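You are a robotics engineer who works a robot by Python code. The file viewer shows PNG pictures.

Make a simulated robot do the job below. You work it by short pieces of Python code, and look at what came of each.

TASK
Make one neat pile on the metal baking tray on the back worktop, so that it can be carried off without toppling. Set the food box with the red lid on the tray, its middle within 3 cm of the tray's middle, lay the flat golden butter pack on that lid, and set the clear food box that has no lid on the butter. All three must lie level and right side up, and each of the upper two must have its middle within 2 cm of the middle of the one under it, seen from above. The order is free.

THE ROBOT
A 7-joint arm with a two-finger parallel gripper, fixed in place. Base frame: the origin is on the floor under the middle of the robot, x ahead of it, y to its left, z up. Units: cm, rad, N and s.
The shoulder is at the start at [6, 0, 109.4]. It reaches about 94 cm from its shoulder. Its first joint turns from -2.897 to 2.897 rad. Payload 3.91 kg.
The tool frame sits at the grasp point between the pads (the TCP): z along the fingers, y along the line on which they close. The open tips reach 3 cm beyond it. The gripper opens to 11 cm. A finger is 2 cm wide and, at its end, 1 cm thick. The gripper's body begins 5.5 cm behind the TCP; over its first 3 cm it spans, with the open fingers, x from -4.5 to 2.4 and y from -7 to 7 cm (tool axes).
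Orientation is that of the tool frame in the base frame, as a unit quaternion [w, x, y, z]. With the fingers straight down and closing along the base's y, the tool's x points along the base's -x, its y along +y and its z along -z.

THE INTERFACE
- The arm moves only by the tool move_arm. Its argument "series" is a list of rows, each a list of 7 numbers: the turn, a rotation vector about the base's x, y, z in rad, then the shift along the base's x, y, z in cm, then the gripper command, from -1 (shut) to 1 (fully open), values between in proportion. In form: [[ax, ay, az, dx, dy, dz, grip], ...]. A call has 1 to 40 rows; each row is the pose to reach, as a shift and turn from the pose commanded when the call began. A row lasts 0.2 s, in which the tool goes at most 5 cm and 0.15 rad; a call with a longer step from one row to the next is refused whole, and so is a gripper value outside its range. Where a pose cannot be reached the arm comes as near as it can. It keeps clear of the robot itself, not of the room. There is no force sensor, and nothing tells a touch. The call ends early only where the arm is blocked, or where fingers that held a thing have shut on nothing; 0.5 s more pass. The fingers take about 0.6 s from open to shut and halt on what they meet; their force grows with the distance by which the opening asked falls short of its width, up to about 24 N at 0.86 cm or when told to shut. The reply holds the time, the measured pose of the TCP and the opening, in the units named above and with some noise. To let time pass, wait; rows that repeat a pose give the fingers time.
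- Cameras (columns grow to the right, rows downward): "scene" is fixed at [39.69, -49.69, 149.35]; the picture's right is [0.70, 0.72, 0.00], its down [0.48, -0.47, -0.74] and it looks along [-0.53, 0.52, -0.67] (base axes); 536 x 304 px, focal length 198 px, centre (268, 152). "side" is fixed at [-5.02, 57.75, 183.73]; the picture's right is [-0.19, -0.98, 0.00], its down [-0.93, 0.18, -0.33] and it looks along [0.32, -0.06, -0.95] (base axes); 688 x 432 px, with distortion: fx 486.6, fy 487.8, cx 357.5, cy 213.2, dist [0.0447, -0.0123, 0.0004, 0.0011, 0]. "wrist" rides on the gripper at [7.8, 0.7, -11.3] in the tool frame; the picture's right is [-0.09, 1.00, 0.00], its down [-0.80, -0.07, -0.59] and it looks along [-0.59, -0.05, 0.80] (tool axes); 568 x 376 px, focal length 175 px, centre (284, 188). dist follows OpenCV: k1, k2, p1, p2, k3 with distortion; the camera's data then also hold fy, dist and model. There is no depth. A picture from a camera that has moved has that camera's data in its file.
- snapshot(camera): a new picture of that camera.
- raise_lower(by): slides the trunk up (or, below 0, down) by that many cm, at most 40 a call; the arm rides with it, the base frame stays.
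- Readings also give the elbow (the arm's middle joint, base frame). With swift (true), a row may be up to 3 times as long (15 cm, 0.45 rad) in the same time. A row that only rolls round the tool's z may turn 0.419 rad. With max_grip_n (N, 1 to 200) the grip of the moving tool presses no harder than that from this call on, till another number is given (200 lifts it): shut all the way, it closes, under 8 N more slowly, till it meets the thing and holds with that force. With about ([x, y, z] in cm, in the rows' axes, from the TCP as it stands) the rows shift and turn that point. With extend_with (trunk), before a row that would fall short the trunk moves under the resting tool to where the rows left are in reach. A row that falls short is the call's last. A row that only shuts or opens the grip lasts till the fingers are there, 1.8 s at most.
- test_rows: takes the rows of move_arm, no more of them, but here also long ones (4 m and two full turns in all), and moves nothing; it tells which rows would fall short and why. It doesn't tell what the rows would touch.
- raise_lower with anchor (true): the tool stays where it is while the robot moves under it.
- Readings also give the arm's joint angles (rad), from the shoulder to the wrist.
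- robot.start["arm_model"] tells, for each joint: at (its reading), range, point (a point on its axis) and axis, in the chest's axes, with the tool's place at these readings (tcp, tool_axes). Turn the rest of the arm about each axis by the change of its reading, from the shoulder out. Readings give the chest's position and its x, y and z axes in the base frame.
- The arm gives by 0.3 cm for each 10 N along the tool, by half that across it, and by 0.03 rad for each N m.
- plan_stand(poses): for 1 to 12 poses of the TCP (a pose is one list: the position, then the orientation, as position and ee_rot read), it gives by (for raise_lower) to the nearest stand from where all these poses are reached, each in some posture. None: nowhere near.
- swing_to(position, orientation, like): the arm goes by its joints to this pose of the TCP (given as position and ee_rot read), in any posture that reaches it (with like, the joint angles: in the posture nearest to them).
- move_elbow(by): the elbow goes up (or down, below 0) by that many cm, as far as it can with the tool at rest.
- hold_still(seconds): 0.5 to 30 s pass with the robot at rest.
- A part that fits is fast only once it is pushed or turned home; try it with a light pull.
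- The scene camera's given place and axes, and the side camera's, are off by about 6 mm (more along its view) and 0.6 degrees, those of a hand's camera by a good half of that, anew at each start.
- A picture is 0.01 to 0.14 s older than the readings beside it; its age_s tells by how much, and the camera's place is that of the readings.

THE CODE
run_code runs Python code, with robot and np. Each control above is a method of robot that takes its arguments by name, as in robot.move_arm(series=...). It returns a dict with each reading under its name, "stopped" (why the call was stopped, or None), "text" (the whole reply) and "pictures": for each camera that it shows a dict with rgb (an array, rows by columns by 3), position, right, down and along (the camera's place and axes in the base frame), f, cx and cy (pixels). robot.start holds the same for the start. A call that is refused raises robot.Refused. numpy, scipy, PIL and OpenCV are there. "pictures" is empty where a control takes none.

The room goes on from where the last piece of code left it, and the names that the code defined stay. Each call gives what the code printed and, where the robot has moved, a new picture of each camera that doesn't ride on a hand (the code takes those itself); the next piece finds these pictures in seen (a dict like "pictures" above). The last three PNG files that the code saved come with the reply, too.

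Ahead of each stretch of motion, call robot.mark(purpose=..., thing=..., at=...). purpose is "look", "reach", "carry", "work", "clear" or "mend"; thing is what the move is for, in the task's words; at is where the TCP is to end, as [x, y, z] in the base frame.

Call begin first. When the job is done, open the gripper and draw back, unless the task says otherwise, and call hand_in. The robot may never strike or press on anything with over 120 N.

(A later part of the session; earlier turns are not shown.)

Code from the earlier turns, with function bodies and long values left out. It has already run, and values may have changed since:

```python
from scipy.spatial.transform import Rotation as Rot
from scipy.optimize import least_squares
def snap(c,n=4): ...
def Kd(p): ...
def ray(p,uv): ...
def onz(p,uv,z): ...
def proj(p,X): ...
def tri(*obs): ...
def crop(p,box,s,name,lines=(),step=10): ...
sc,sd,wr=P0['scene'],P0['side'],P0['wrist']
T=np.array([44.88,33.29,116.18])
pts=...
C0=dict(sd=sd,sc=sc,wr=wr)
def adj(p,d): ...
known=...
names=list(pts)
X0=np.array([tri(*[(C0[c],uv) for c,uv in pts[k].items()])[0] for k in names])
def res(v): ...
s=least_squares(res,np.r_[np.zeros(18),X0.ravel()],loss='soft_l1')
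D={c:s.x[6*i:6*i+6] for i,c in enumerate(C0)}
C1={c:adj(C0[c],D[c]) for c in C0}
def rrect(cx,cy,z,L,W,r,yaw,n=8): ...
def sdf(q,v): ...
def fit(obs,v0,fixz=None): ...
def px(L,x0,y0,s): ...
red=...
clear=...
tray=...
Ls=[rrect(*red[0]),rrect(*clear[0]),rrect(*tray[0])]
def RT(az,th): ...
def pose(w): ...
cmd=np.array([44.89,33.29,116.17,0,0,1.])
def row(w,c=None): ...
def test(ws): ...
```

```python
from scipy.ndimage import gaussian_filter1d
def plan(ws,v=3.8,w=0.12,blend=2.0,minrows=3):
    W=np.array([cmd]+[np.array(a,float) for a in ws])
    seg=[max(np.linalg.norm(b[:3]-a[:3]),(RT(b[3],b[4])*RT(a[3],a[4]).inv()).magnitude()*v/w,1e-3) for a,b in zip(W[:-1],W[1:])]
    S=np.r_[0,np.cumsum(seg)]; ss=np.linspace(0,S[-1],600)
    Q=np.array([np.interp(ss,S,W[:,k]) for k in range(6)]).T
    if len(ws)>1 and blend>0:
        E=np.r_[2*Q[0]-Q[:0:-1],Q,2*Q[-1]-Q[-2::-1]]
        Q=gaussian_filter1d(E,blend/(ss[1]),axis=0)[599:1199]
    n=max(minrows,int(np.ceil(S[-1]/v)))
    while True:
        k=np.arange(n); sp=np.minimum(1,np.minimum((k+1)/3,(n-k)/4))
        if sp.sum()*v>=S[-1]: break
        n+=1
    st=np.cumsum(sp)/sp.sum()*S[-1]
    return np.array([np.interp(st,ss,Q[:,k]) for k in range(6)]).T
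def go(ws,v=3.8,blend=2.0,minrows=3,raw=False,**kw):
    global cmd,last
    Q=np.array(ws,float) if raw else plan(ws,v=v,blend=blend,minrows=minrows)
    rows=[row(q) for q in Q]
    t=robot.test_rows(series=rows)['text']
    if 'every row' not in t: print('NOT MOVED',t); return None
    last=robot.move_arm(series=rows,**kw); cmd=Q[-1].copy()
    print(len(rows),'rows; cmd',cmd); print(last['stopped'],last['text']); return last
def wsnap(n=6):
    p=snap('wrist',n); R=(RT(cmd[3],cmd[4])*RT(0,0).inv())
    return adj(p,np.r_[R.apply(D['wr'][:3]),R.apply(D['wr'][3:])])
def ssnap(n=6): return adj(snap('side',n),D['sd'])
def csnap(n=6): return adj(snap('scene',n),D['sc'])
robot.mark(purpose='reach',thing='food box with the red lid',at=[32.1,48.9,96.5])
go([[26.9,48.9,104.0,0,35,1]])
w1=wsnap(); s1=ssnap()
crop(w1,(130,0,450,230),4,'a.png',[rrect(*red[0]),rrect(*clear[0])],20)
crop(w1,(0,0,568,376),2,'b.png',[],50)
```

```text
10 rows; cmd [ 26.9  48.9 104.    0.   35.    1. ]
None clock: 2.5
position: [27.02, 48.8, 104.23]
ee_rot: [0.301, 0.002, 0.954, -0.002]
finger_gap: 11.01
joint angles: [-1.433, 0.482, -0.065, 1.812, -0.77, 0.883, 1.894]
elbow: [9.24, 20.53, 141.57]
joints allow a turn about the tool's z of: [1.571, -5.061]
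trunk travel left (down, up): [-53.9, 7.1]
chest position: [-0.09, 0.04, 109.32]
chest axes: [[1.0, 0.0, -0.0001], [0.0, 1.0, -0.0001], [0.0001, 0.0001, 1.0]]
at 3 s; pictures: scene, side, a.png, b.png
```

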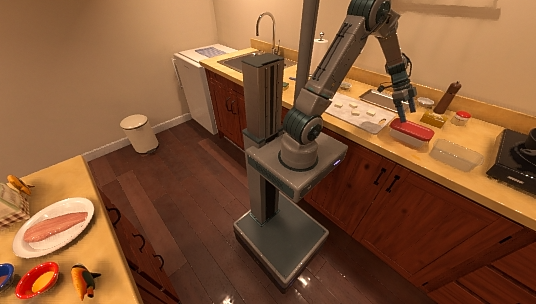

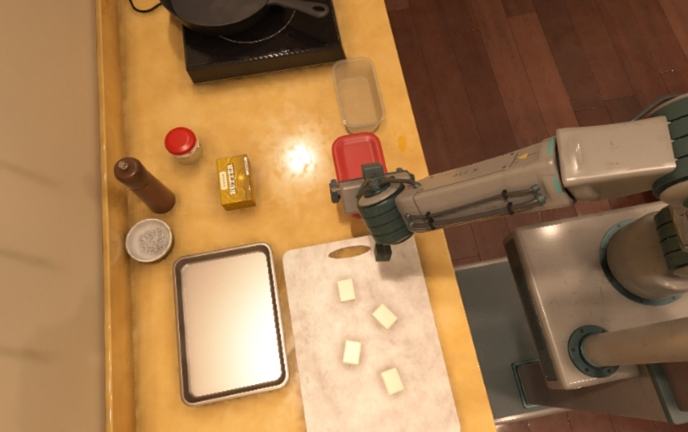

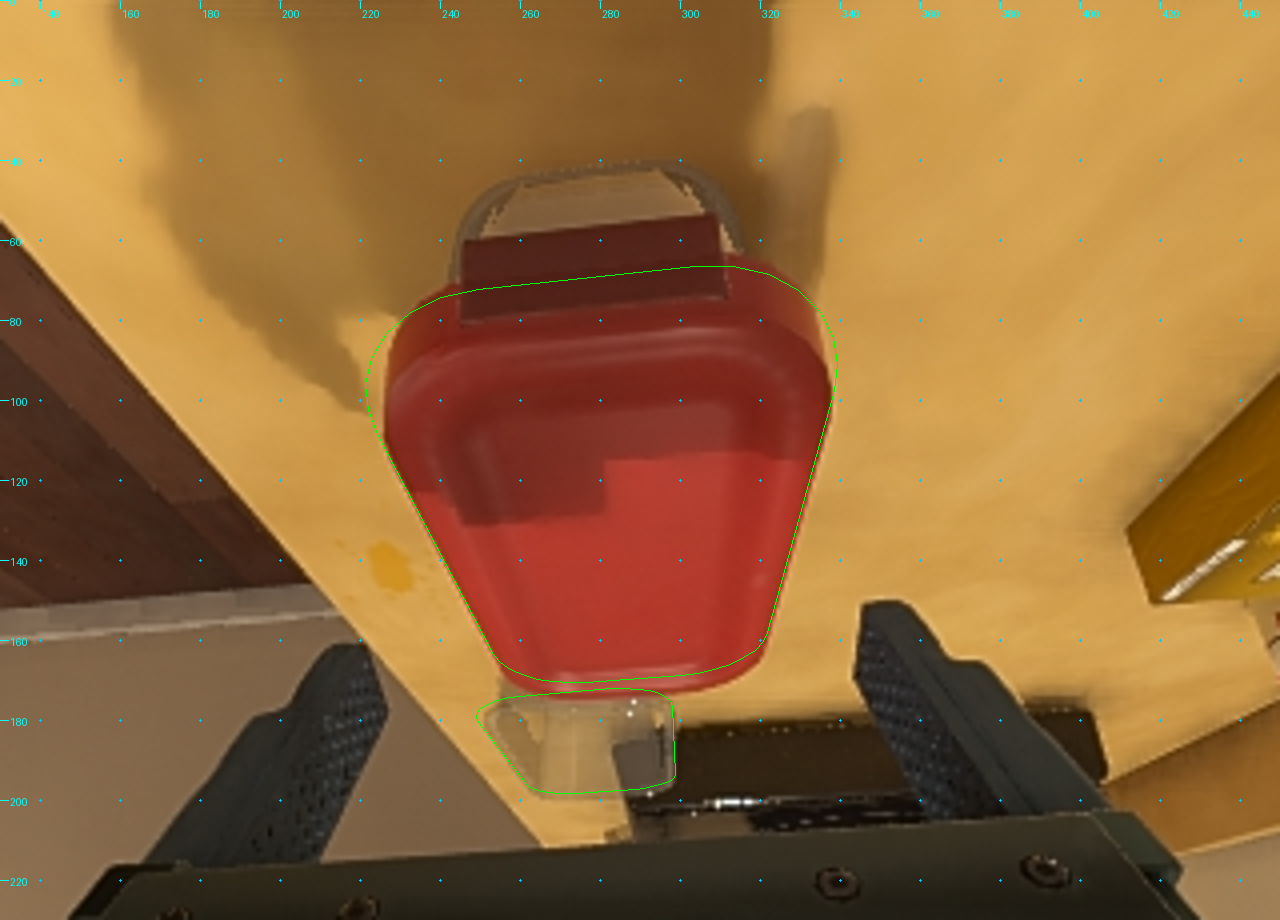

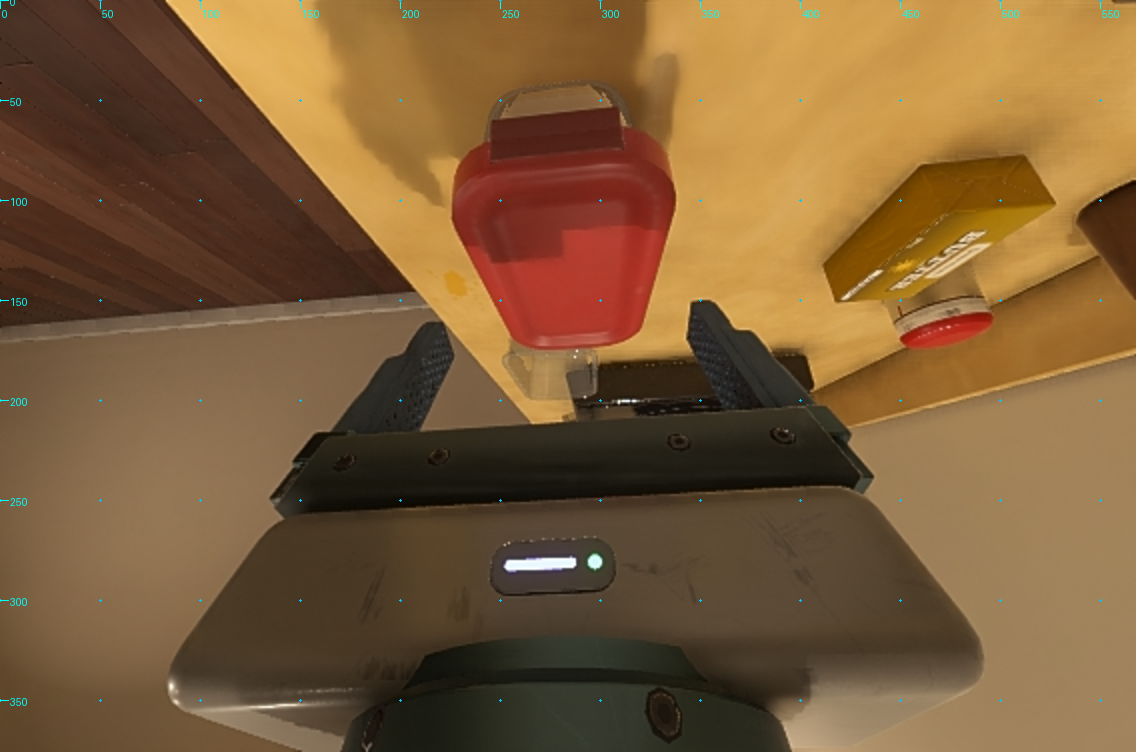

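```python
w0=C1['wr']
print('stain',tri((w0,(310.5,76)),(w1,(227.7,141.7)),(C1['sd'],(402,143.5))))
print('bb+-',tri((w0,(497.5,68.8)),(w1,(411.5,133)),(C1['sd'],(250.5,163))))
print('bt+-',tri((w0,(523,68.7)),(w1,(418,150.8)),(C1['sd'],(246.5,154.3))))
print('bb--',tri((w1,(460,83)),(C1['sd'],(256,205.5))))
print('bb-+',tri((w1,(512,77.5)),(C1['sd'],(226,211))))
print('bt-+',tri((w1,(527.5,101.5)),(C1['sd'],(221,204.7))))
sil=[(C1['sd'],0.6,px([(192,630),(215,565),(290,535),(400,521),(455,540),(487,600),(523,760),(557,920),(540,975),(290,1020),(255,970),(222,800)],300,45,6)),
 (w0,1,px([(296,0),(283,150),(271,300),(290,365),(350,399),(500,384),(590,345),(650,260),(690,125),(731,0)],300,0,5)),
 (w1,1.5,px([(440,289),(402,325),(387,380),(385,440),(413,505),(455,590),(497,668),(530,694),(600,698),(690,691),(745,676),(768,645),(800,525),(832,400),(822,330),(795,278),(750,256)],130,0,4))]
def fitprism(sil,v0):
    def f(v):
        r=[]
        for p,w,L in sil:
            for uv in L:
                o,d=ray(p,uv); r.append(w*min(sdf(o+d*(z-o[2])/d[2],v[:7]) for z in np.linspace(v[2],v[7],7)))
        return np.array(r)
    s=least_squares(f,v0); return s.x,np.std(s.fun)
rp,e=fitprism(sil,[32.1,48.9,97.4,16.8,9.7,2.8,0,96.2]); print(rp,np.degrees(rp[6]),e)
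lo=rp[:7].copy(); lo[2]=rp[7]
print('bottom near edge',onz(w1,(278,41.8),90.9))
crop(w1,(200,20,360,210),6,'a.png',[rrect(*rp[:7]),rrect(*lo)],20)
crop(w1,(400,60,568,190),6,'b.png',[],10)
```

```text
stain (array([39.83, 38.54, 90.94]), [0.12, 0.13, 0.14])
bb+- (array([41.44, 70.43, 91.17]), [0.14, 0.17, 0.22])
bt+- (array([41.4 , 70.47, 94.88]), [0.01, 0.03, 0.03])
bb-- (array([31.83, 70.52, 91.11]), [0.11, 0.11])
bb-+ (array([31.9 , 76.57, 90.96]), [0.12, 0.12])
bt-+ (array([31.9 , 76.61, 94.62]), [0.12, 0.12])
[32.21 48.9  97.68 16.56  9.63  2.76 -0.01 95.83] -0.5964535541060675 0.08847347071548321
bottom near edge [25.3  49.02 90.9 ]
at 3 s; pictures: a.png, b.png
```

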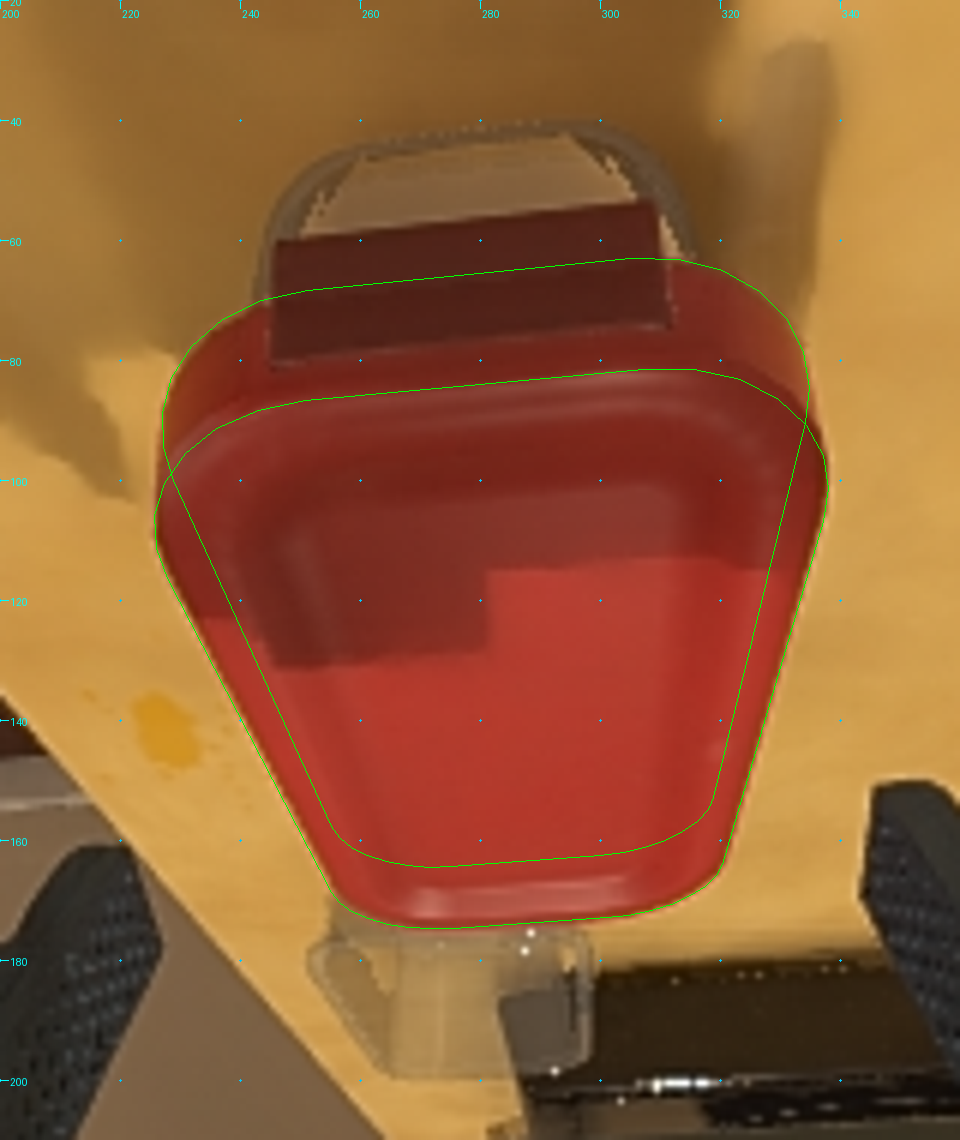

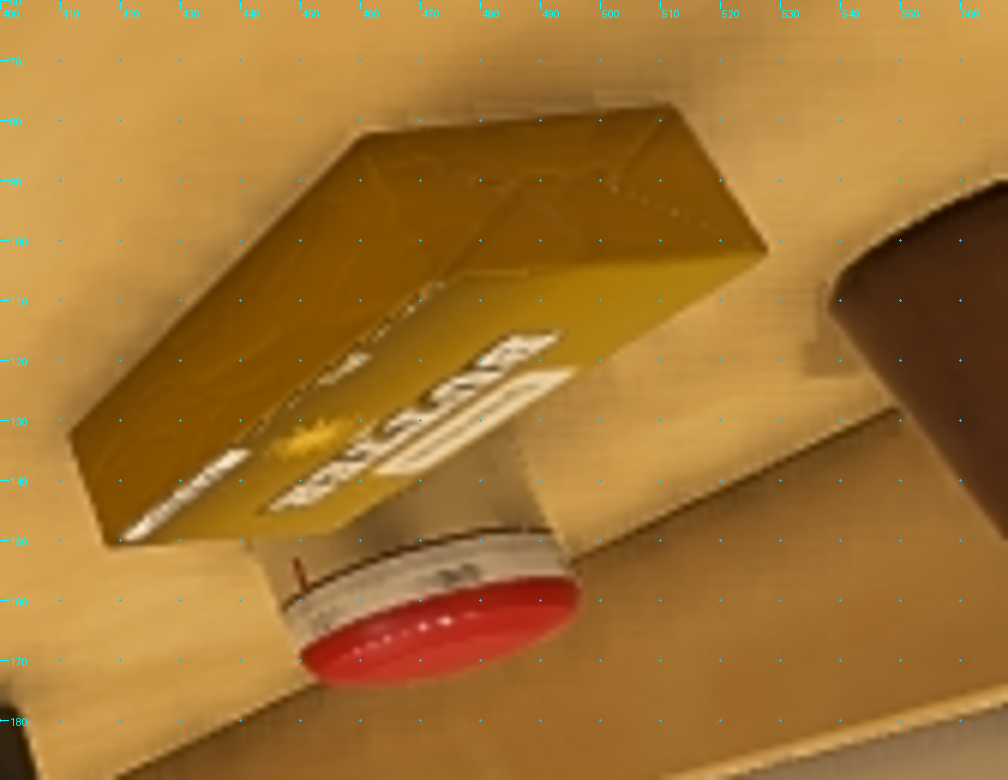

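```python
robot.mark(purpose='reach',thing='food box with the red lid',at=[32.2,48.9,96.7])
Q=plan([[32.2,48.9,96.7,-0.5,35,1]],v=2.8)
Q=np.r_[Q,[[32.2,48.9,96.7,-0.5,35,-1]]]
go(Q,raw=True,max_grip_n=16)
w2=wsnap()
crop(w2,(100,0,468,240),3,'a.png',[rrect(*rp[:7])],20)
```

```text
7 rows; cmd [32.2 48.9 96.7 -0.5 35.  -1. ]
None clock: 5.0
position: [32.21, 49.03, 96.82]
ee_rot: [0.301, 0.004, 0.954, -0.003]
finger_gap: 9.71
joint angles: [-1.375, 0.639, -0.12, 1.798, -0.841, 0.719, 1.946]
elbow: [11.35, 25.12, 137.71]
joints allow a turn about the tool's z of: [1.92, -5.236]
trunk travel left (down, up): [-53.9, 7.1]
chest position: [-0.1, 0.06, 109.33]
chest axes: [[1.0, 0.0, 0.0], [0.0, 1.0, -0.0003], [0.0, 0.0003, 1.0]]
at 5 s; pictures: scene, side, a.png
```

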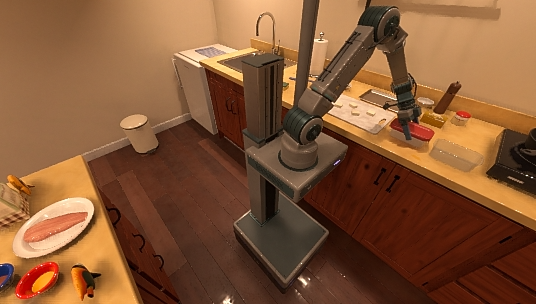

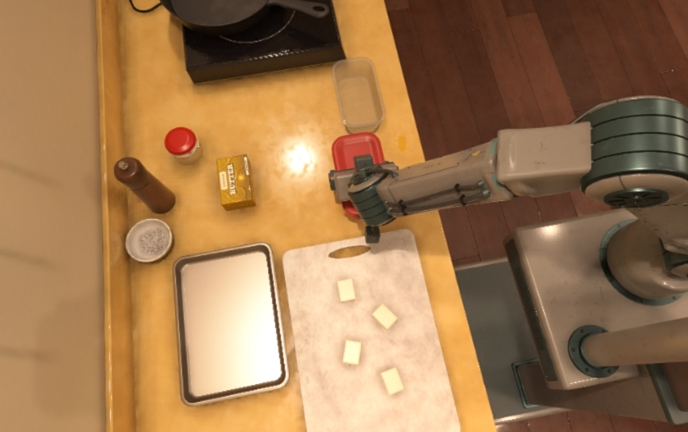

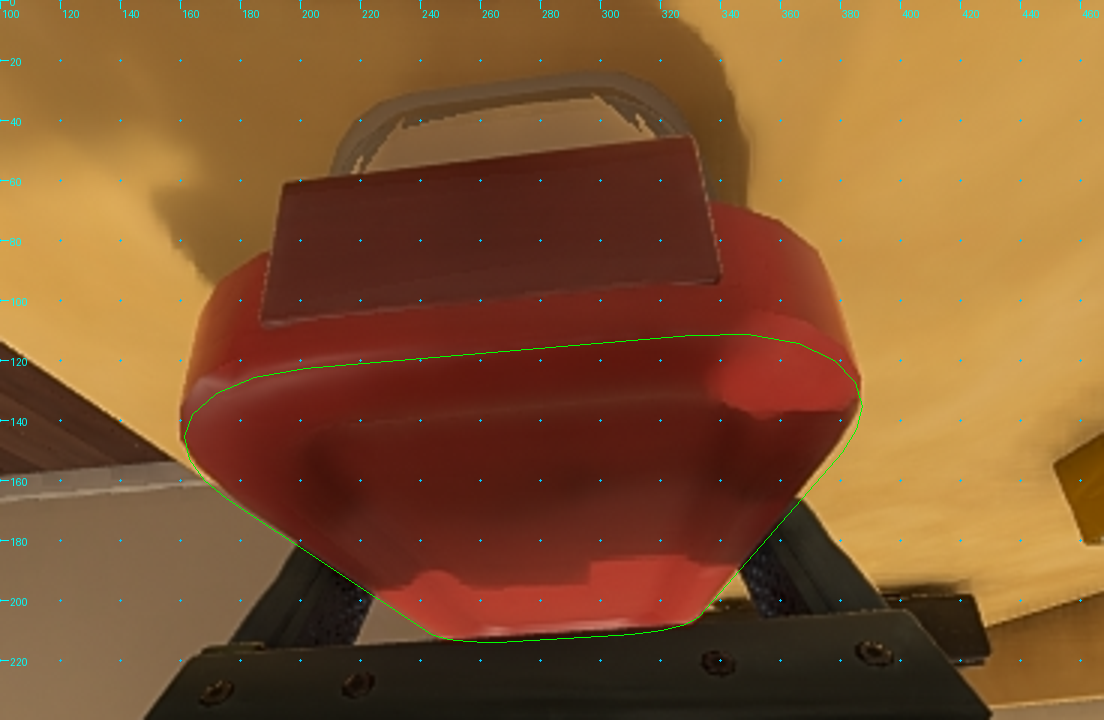

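```python
robot.mark(purpose='carry',thing='food box with the red lid',at=[10.2,77.9,97.0])
go([[32.0,49.1,103.5,0,35,-1],[11.2,76.6,103.5,42,35,-1],[10.2,77.9,99.5,43,35,-1]])
w3=wsnap(); s3=ssnap(); c3=csnap()
bx=[10.2,77.9,97.6+2.8,16.56,9.7,2.76,np.radians(43)]
crop(w3,(0,0,568,260),2,'a.png',[rrect(*bx),rrect(*tray[0])],20)
crop(w3,(100,0,468,240),3,'b.png',[],20)
crop(s3,(140,220,340,430),4,'c.png',[rrect(*bx),rrect(*tray[0])],20)
```

```text
15 rows; cmd [10.2 77.9 99.5 43.  35.  -1. ]
None clock: 8.5
position: [10.26, 77.73, 99.47]
ee_rot: [0.282, -0.348, 0.887, 0.109]
finger_gap: 9.71
joint angles: [-1.569, 1.098, 0.176, 0.798, -0.775, 0.965, 1.232]
elbow: [5.62, 35.13, 123.51]
joints allow a turn about the tool's z of: [1.92, -4.363]
trunk travel left (down, up): [-53.9, 7.1]
chest position: [-0.1, 0.06, 109.32]
chest axes: [[1.0, 0.0, 0.0], [0.0, 1.0, -0.0003], [0.0, 0.0003, 1.0]]
at 9 s; pictures: scene, side, a.png, b.png, c.png
```

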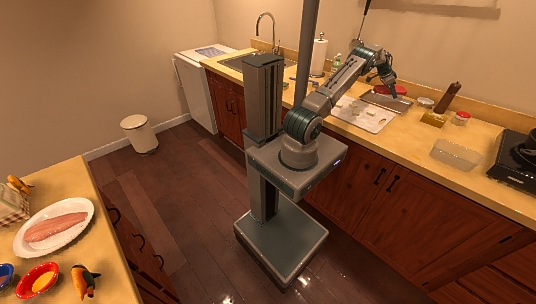

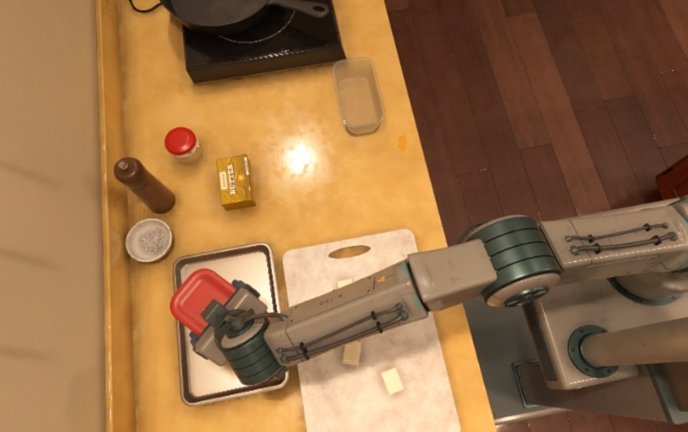

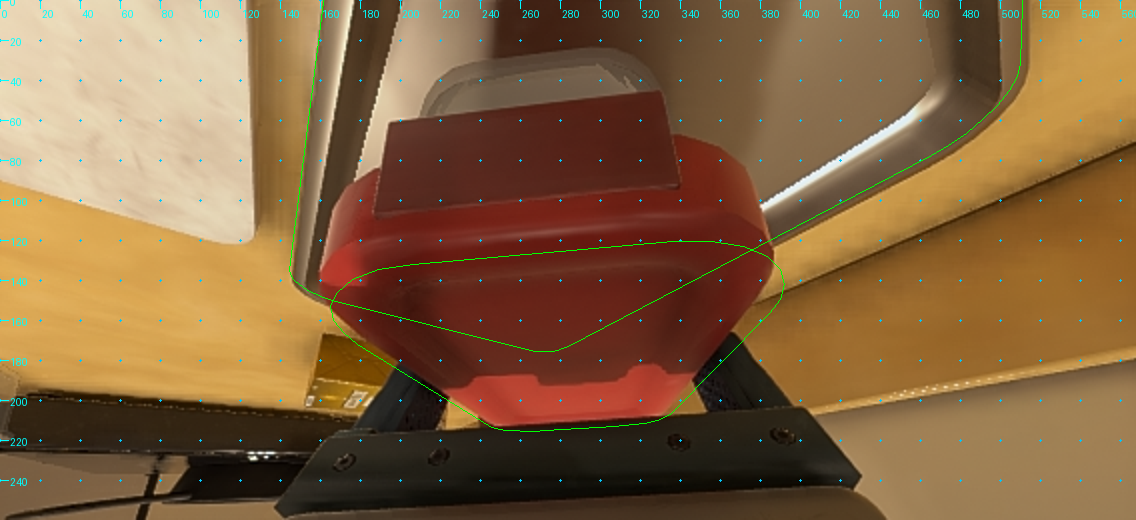

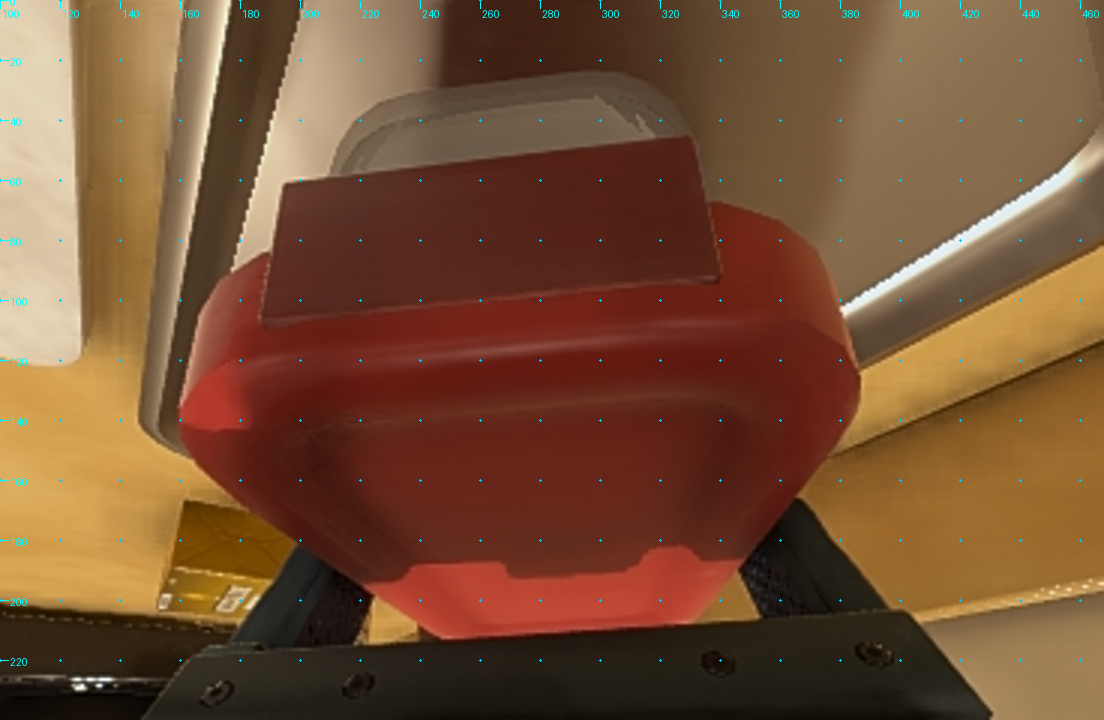

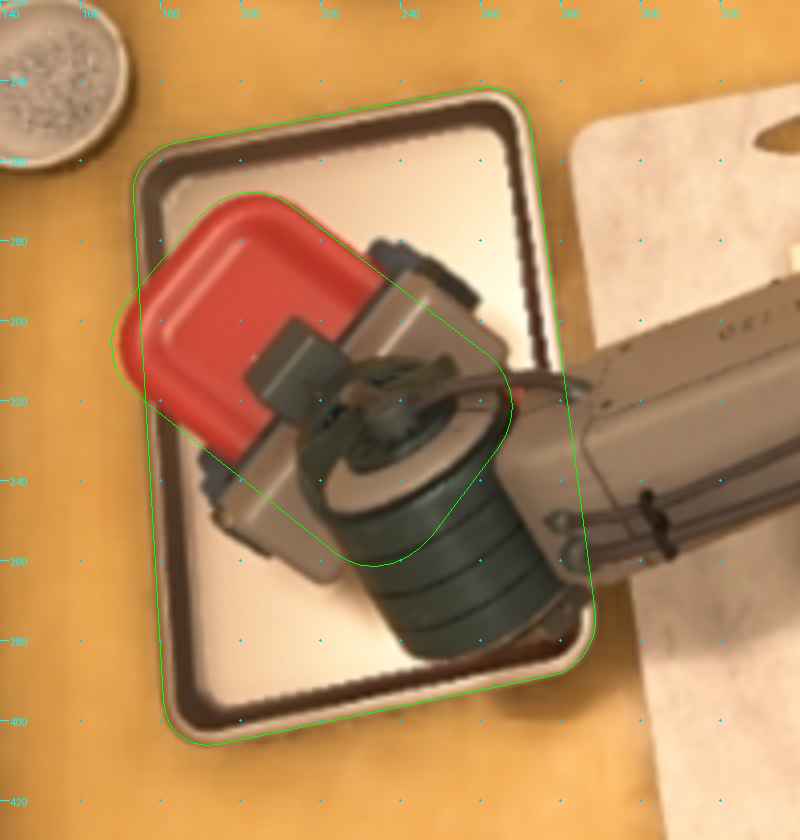

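```python
go([[10.25,78.05,96.95,43,35,-1]],v=1.6)
w4=wsnap()
crop(w4,(100,0,468,240),3,'b.png',[],20)
```

```text
4 rows; cmd [10.25 78.05 96.95 43.   35.   -1.  ]
None clock: 9.8
position: [10.2, 77.89, 97.12]
ee_rot: [0.282, -0.35, 0.887, 0.109]
finger_gap: 9.71
joint angles: [-1.573, 1.133, 0.166, 0.789, -0.78, 0.942, 1.248]
elbow: [5.15, 36.01, 122.39]
joints allow a turn about the tool's z of: [1.92, -4.363]
trunk travel left (down, up): [-53.9, 7.1]
chest position: [-0.11, 0.01, 109.34]
chest axes: [[1.0, 0.0, 0.0001], [0.0, 1.0, 0.0002], [-0.0001, -0.0002, 1.0]]
at 10 s; pictures: scene, side, b.png
```

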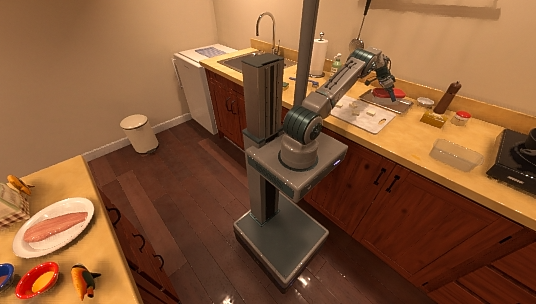

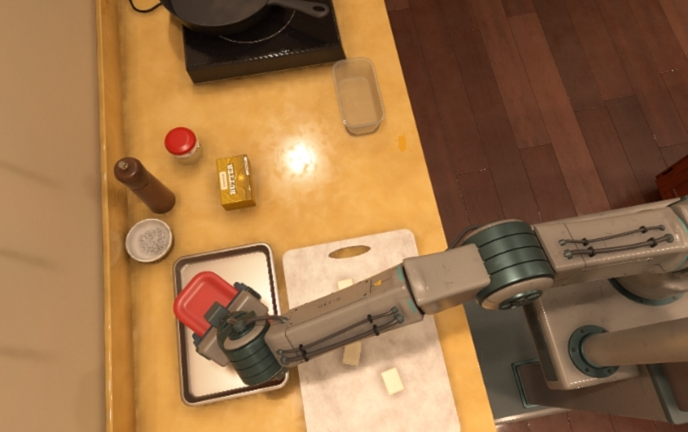

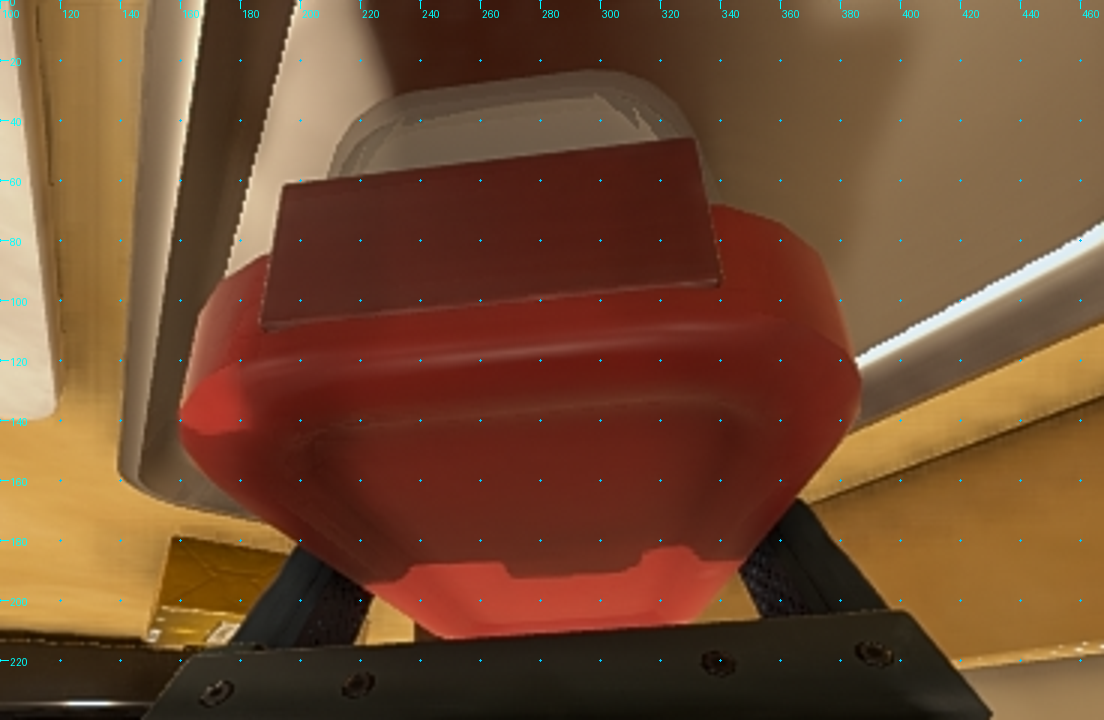

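```python
robot.mark(purpose='clear',thing='food box with the red lid',at=[9.2,77.0,103.5])
c0=cmd.copy(); cmd[5]=1
Q=np.r_[[cmd.copy()],plan([[9.2,77.0,103.5,43,35,1]])]
cmd=c0
go(Q,raw=True)
w5=wsnap()
robot.mark(purpose='reach',thing='flat golden butter pack',at=[36.65,72.7,94.65])
go([[25,71.5,104,70,35,1],[36.65,68.1,101.2,90,35,1]],blend=3)
w6=wsnap(); s6=ssnap(); c6=csnap()
but=[36.65,73.53,94.8,9.6,6.05,0.1,0]
def prism(v,z0):
    a=rrect(*v); b=a.copy(); b[:,2]=z0; return [a,b]
bx=[10.2,77.9,97.7,16.56,9.7,2.76,np.radians(43)]
crop(w6,(130,0,450,230),4,'a.png',prism(but,91),20)
crop(s6,(140,220,340,430),4,'c.png',[rrect(*bx),rrect(*tray[0])],20)
```

```text
6 rows; cmd [  9.2  77.  103.5  43.   35.    1. ]
None clock: 11.6
position: [9.1, 76.93, 103.51]
ee_rot: [0.282, -0.35, 0.887, 0.109]
finger_gap: 11.0
joint angles: [-1.583, 1.026, 0.178, 0.822, -0.754, 1.014, 1.215]
elbow: [4.64, 34.19, 125.95]
joints allow a turn about the tool's z of: [1.92, -4.363]
trunk travel left (down, up): [-53.9, 7.1]
chest position: [-0.11, 0.05, 109.32]
chest axes: [[1.0, 0.0, 0.0001], [0.0, 1.0, -0.0002], [-0.0001, 0.0002, 1.0]]
11 rows; cmd [ 36.65  68.1  101.2   90.    35.     1.  ]
None clock: 14.3
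position: [36.8, 68.11, 101.14]
ee_rot: [0.211, -0.673, 0.676, 0.212]
finger_gap: 11.0
joint angles: [-0.658, 1.018, 0.826, 1.189, -0.63, 0.618, -0.159]
elbow: [30.98, 22.84, 127.13]
joints allow a turn about the tool's z of: [4.014, -3.142]
trunk travel left (down, up): [-53.9, 7.1]
chest position: [-0.11, 0.06, 109.32]
chest axes: [[1.0, 0.0, 0.0001], [0.0, 1.0, -0.0003], [-0.0001, 0.0003, 1.0]]
at 14 s; pictures: scene, side, a.png, c.png
```

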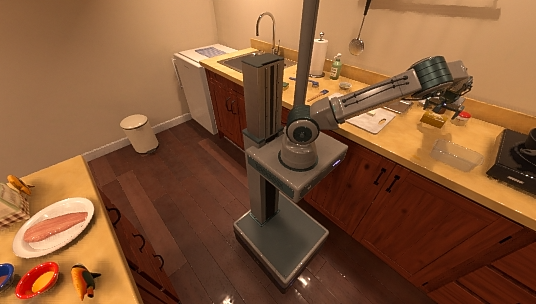

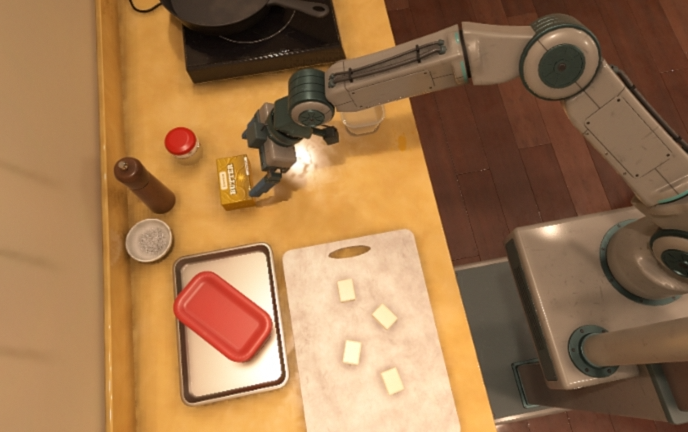

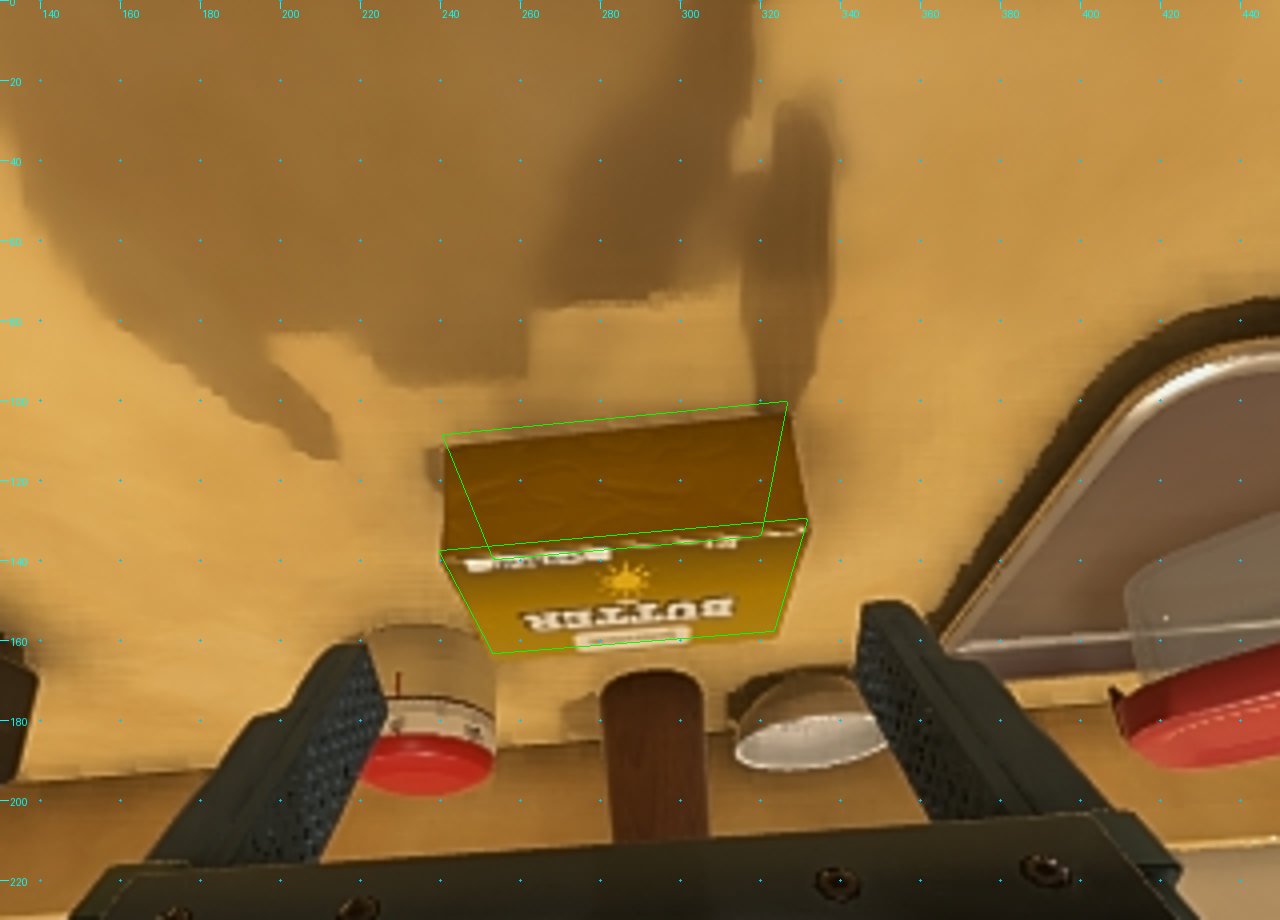

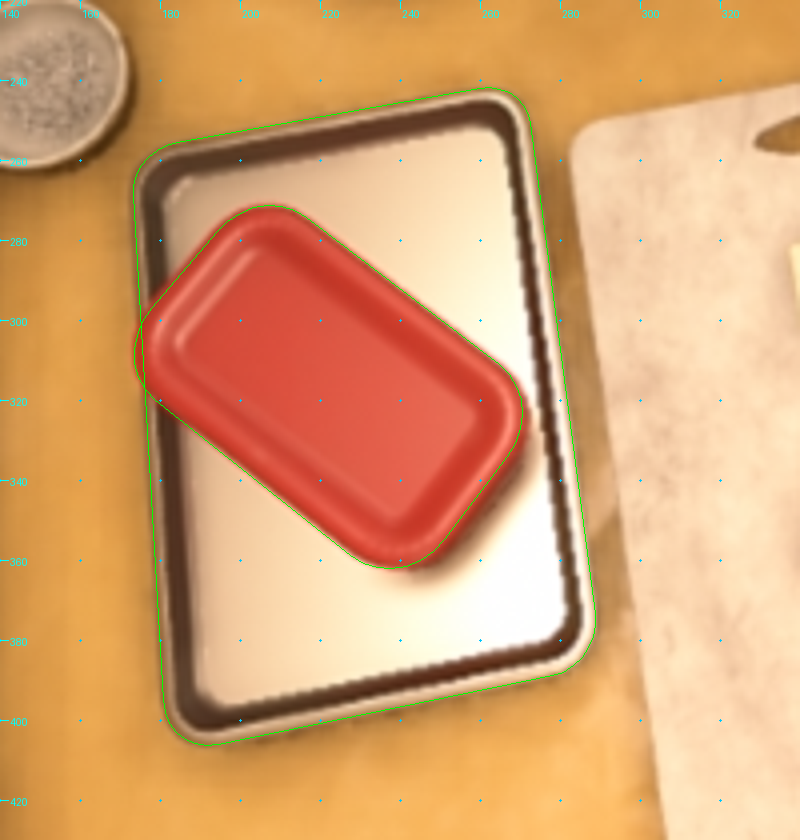

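```python
print('bb+-',tri((w0,(497.5,68.8)),(w1,(411.5,132.5)),(w6,(241,111.5))))
print('bt+-',tri((w0,(523,68.7)),(w1,(417.7,150.8)),(w6,(240,139.5))))
print('bb--',tri((w1,(460,82)),(C1['sd'],(256,205.5)),(w6,(327.5,102.7))))
print('bt-+',tri((w1,(528,102)),(C1['sd'],(221,204.7)),(w6,(324,159.3))))
print('bt++',tri((w0,(564,66)),(C1['sd'],(216,159.5)),(w6,(253,165))))
print('bb-+',onz(w1,(512,77),91.1))
crop(w5,(130,0,450,230),4,'a.png',[rrect(*bx)],20)
crop(w6,(390,110,568,220),6,'b.png',[rrect(*bx)],10)
```

```text
bb+- (array([41.48, 70.44, 91.24]), [0.18, 0.01, 0.18])
bt+- (array([41.38, 70.41, 94.97]), [0.03, 0.08, 0.11])
bb-- (array([31.8 , 70.55, 91.12]), [0.14, 0.07, 0.13])
bt-+ (array([31.8 , 76.56, 94.88]), [0.17, 0.13, 0.13])
bt++ (array([41.5 , 76.57, 94.89]), [0.11, 0.09, 0.11])
bb-+ [31.82 76.28 91.1 ]
at 14 s; pictures: a.png, b.png
```

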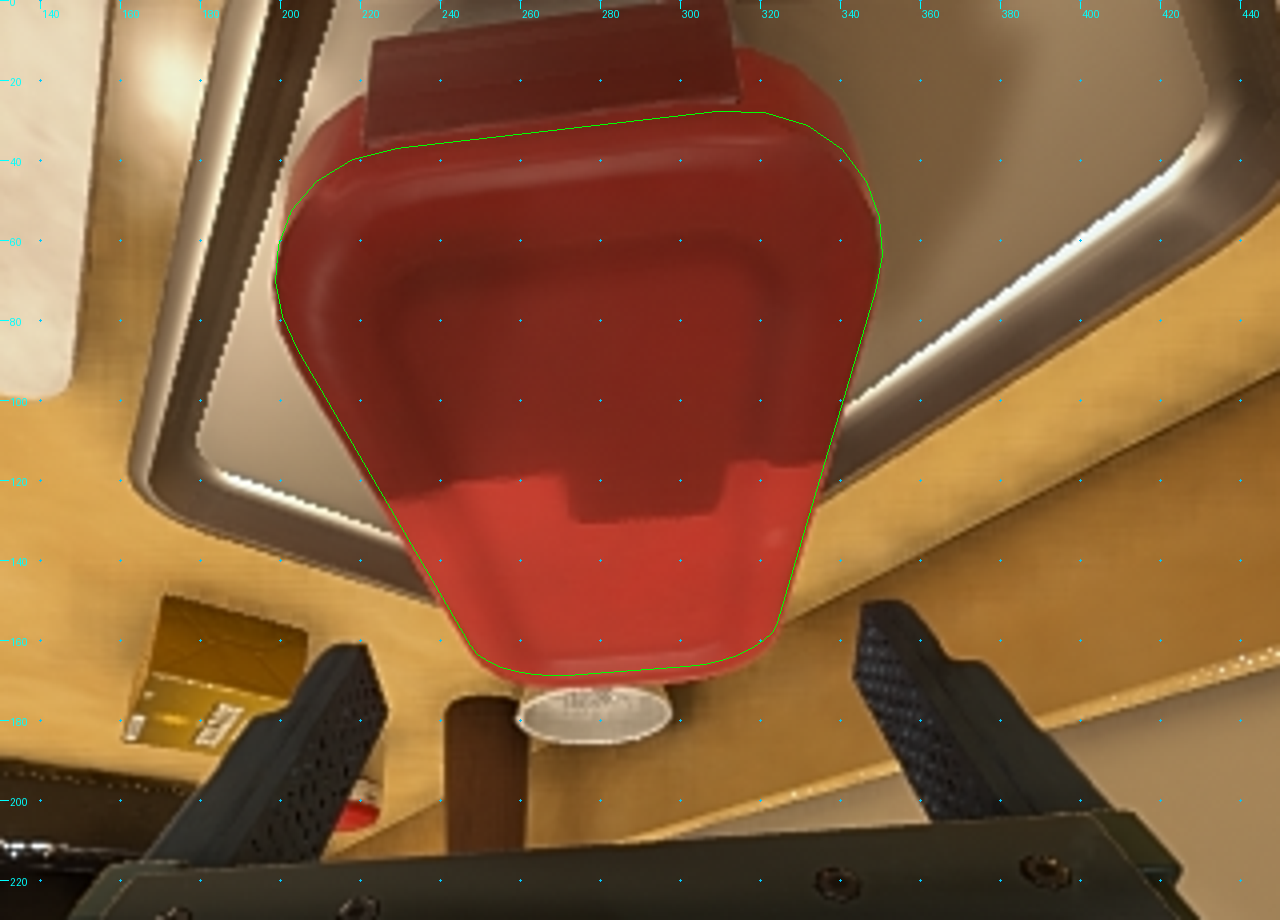

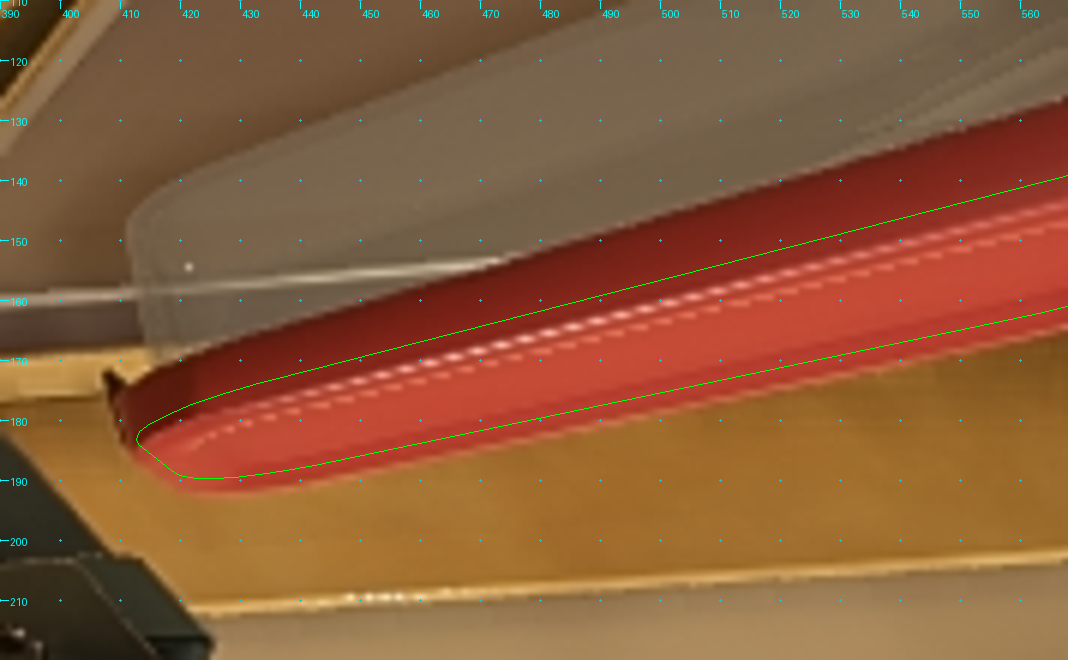

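```python
robot.mark(purpose='reach',thing='flat golden butter pack',at=[36.6,72.7,94.7])
g=[36.58,72.72,94.7,89.7,35,1]
Q=np.r_[plan([g],v=2.8),[g[:5]+[-1]]]
go(Q,raw=True,max_grip_n=12)
w7=wsnap()
but=[36.63,73.5,94.9,9.65,6.05,0.1,-0.005]
crop(w7,(130,40,450,230),4,'a.png',prism(but,91.1),20)
```

```text
7 rows; cmd [36.58 72.72 94.7  89.7  35.   -1.  ]
None clock: 16.6
position: [36.53, 72.57, 94.85]
ee_rot: [0.211, -0.673, 0.676, 0.212]
finger_gap: 10.01
joint angles: [-0.785, 1.192, 0.778, 0.972, -0.649, 0.623, -0.19]
elbow: [30.14, 27.64, 121.01]
joints allow a turn about the tool's z of: [3.84, -2.967]
trunk travel left (down, up): [-53.9, 7.1]
chest position: [-0.1, 0.04, 109.32]
chest axes: [[1.0, -0.0001, 0.0], [0.0001, 1.0, -0.0002], [0.0, 0.0002, 1.0]]
at 17 s; pictures: scene, side, a.png
```

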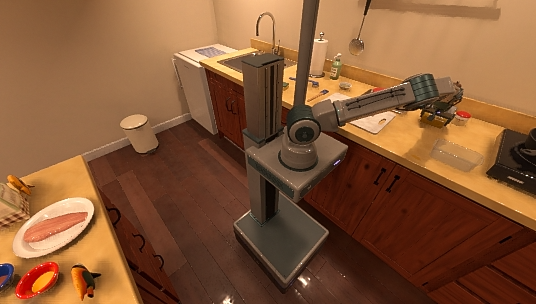

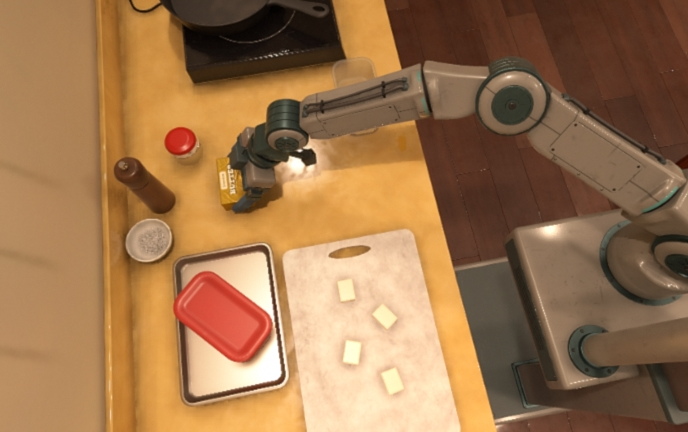

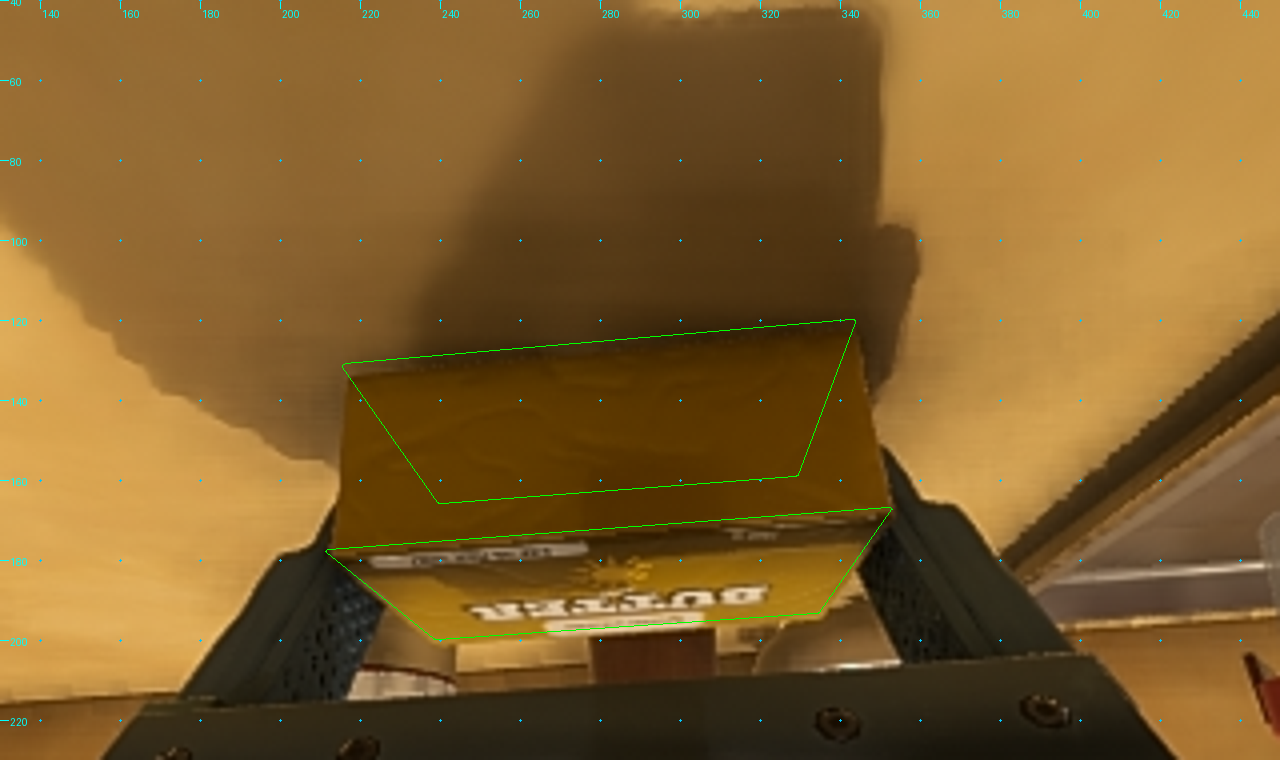

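```python
r=robot.snapshot(camera='wrist'); print(r['text'])
Rm=RT(cmd[3],cmd[4]); Tp=np.array([36.53,72.57,94.85])
pads=[Tp+Rm.apply([[1,s*5.0,3],[-1,s*5.0,3],[-1,s*5.0,-3],[1,s*5.0,-3],[1,s*5.0,3]]) for s in (1,-1)]
w7b=wsnap(10); w7b['rgb']=(255*(w7b['rgb']/255.)**0.6).astype(np.uint8)
crop(w7b,(185,105,385,225),7,'a.png',pads,20)
crop(ssnap(),(195,125,295,225),8,'b.png',[],20)
```

```text
taken
at 17 s; pictures: a.png, b.png
```

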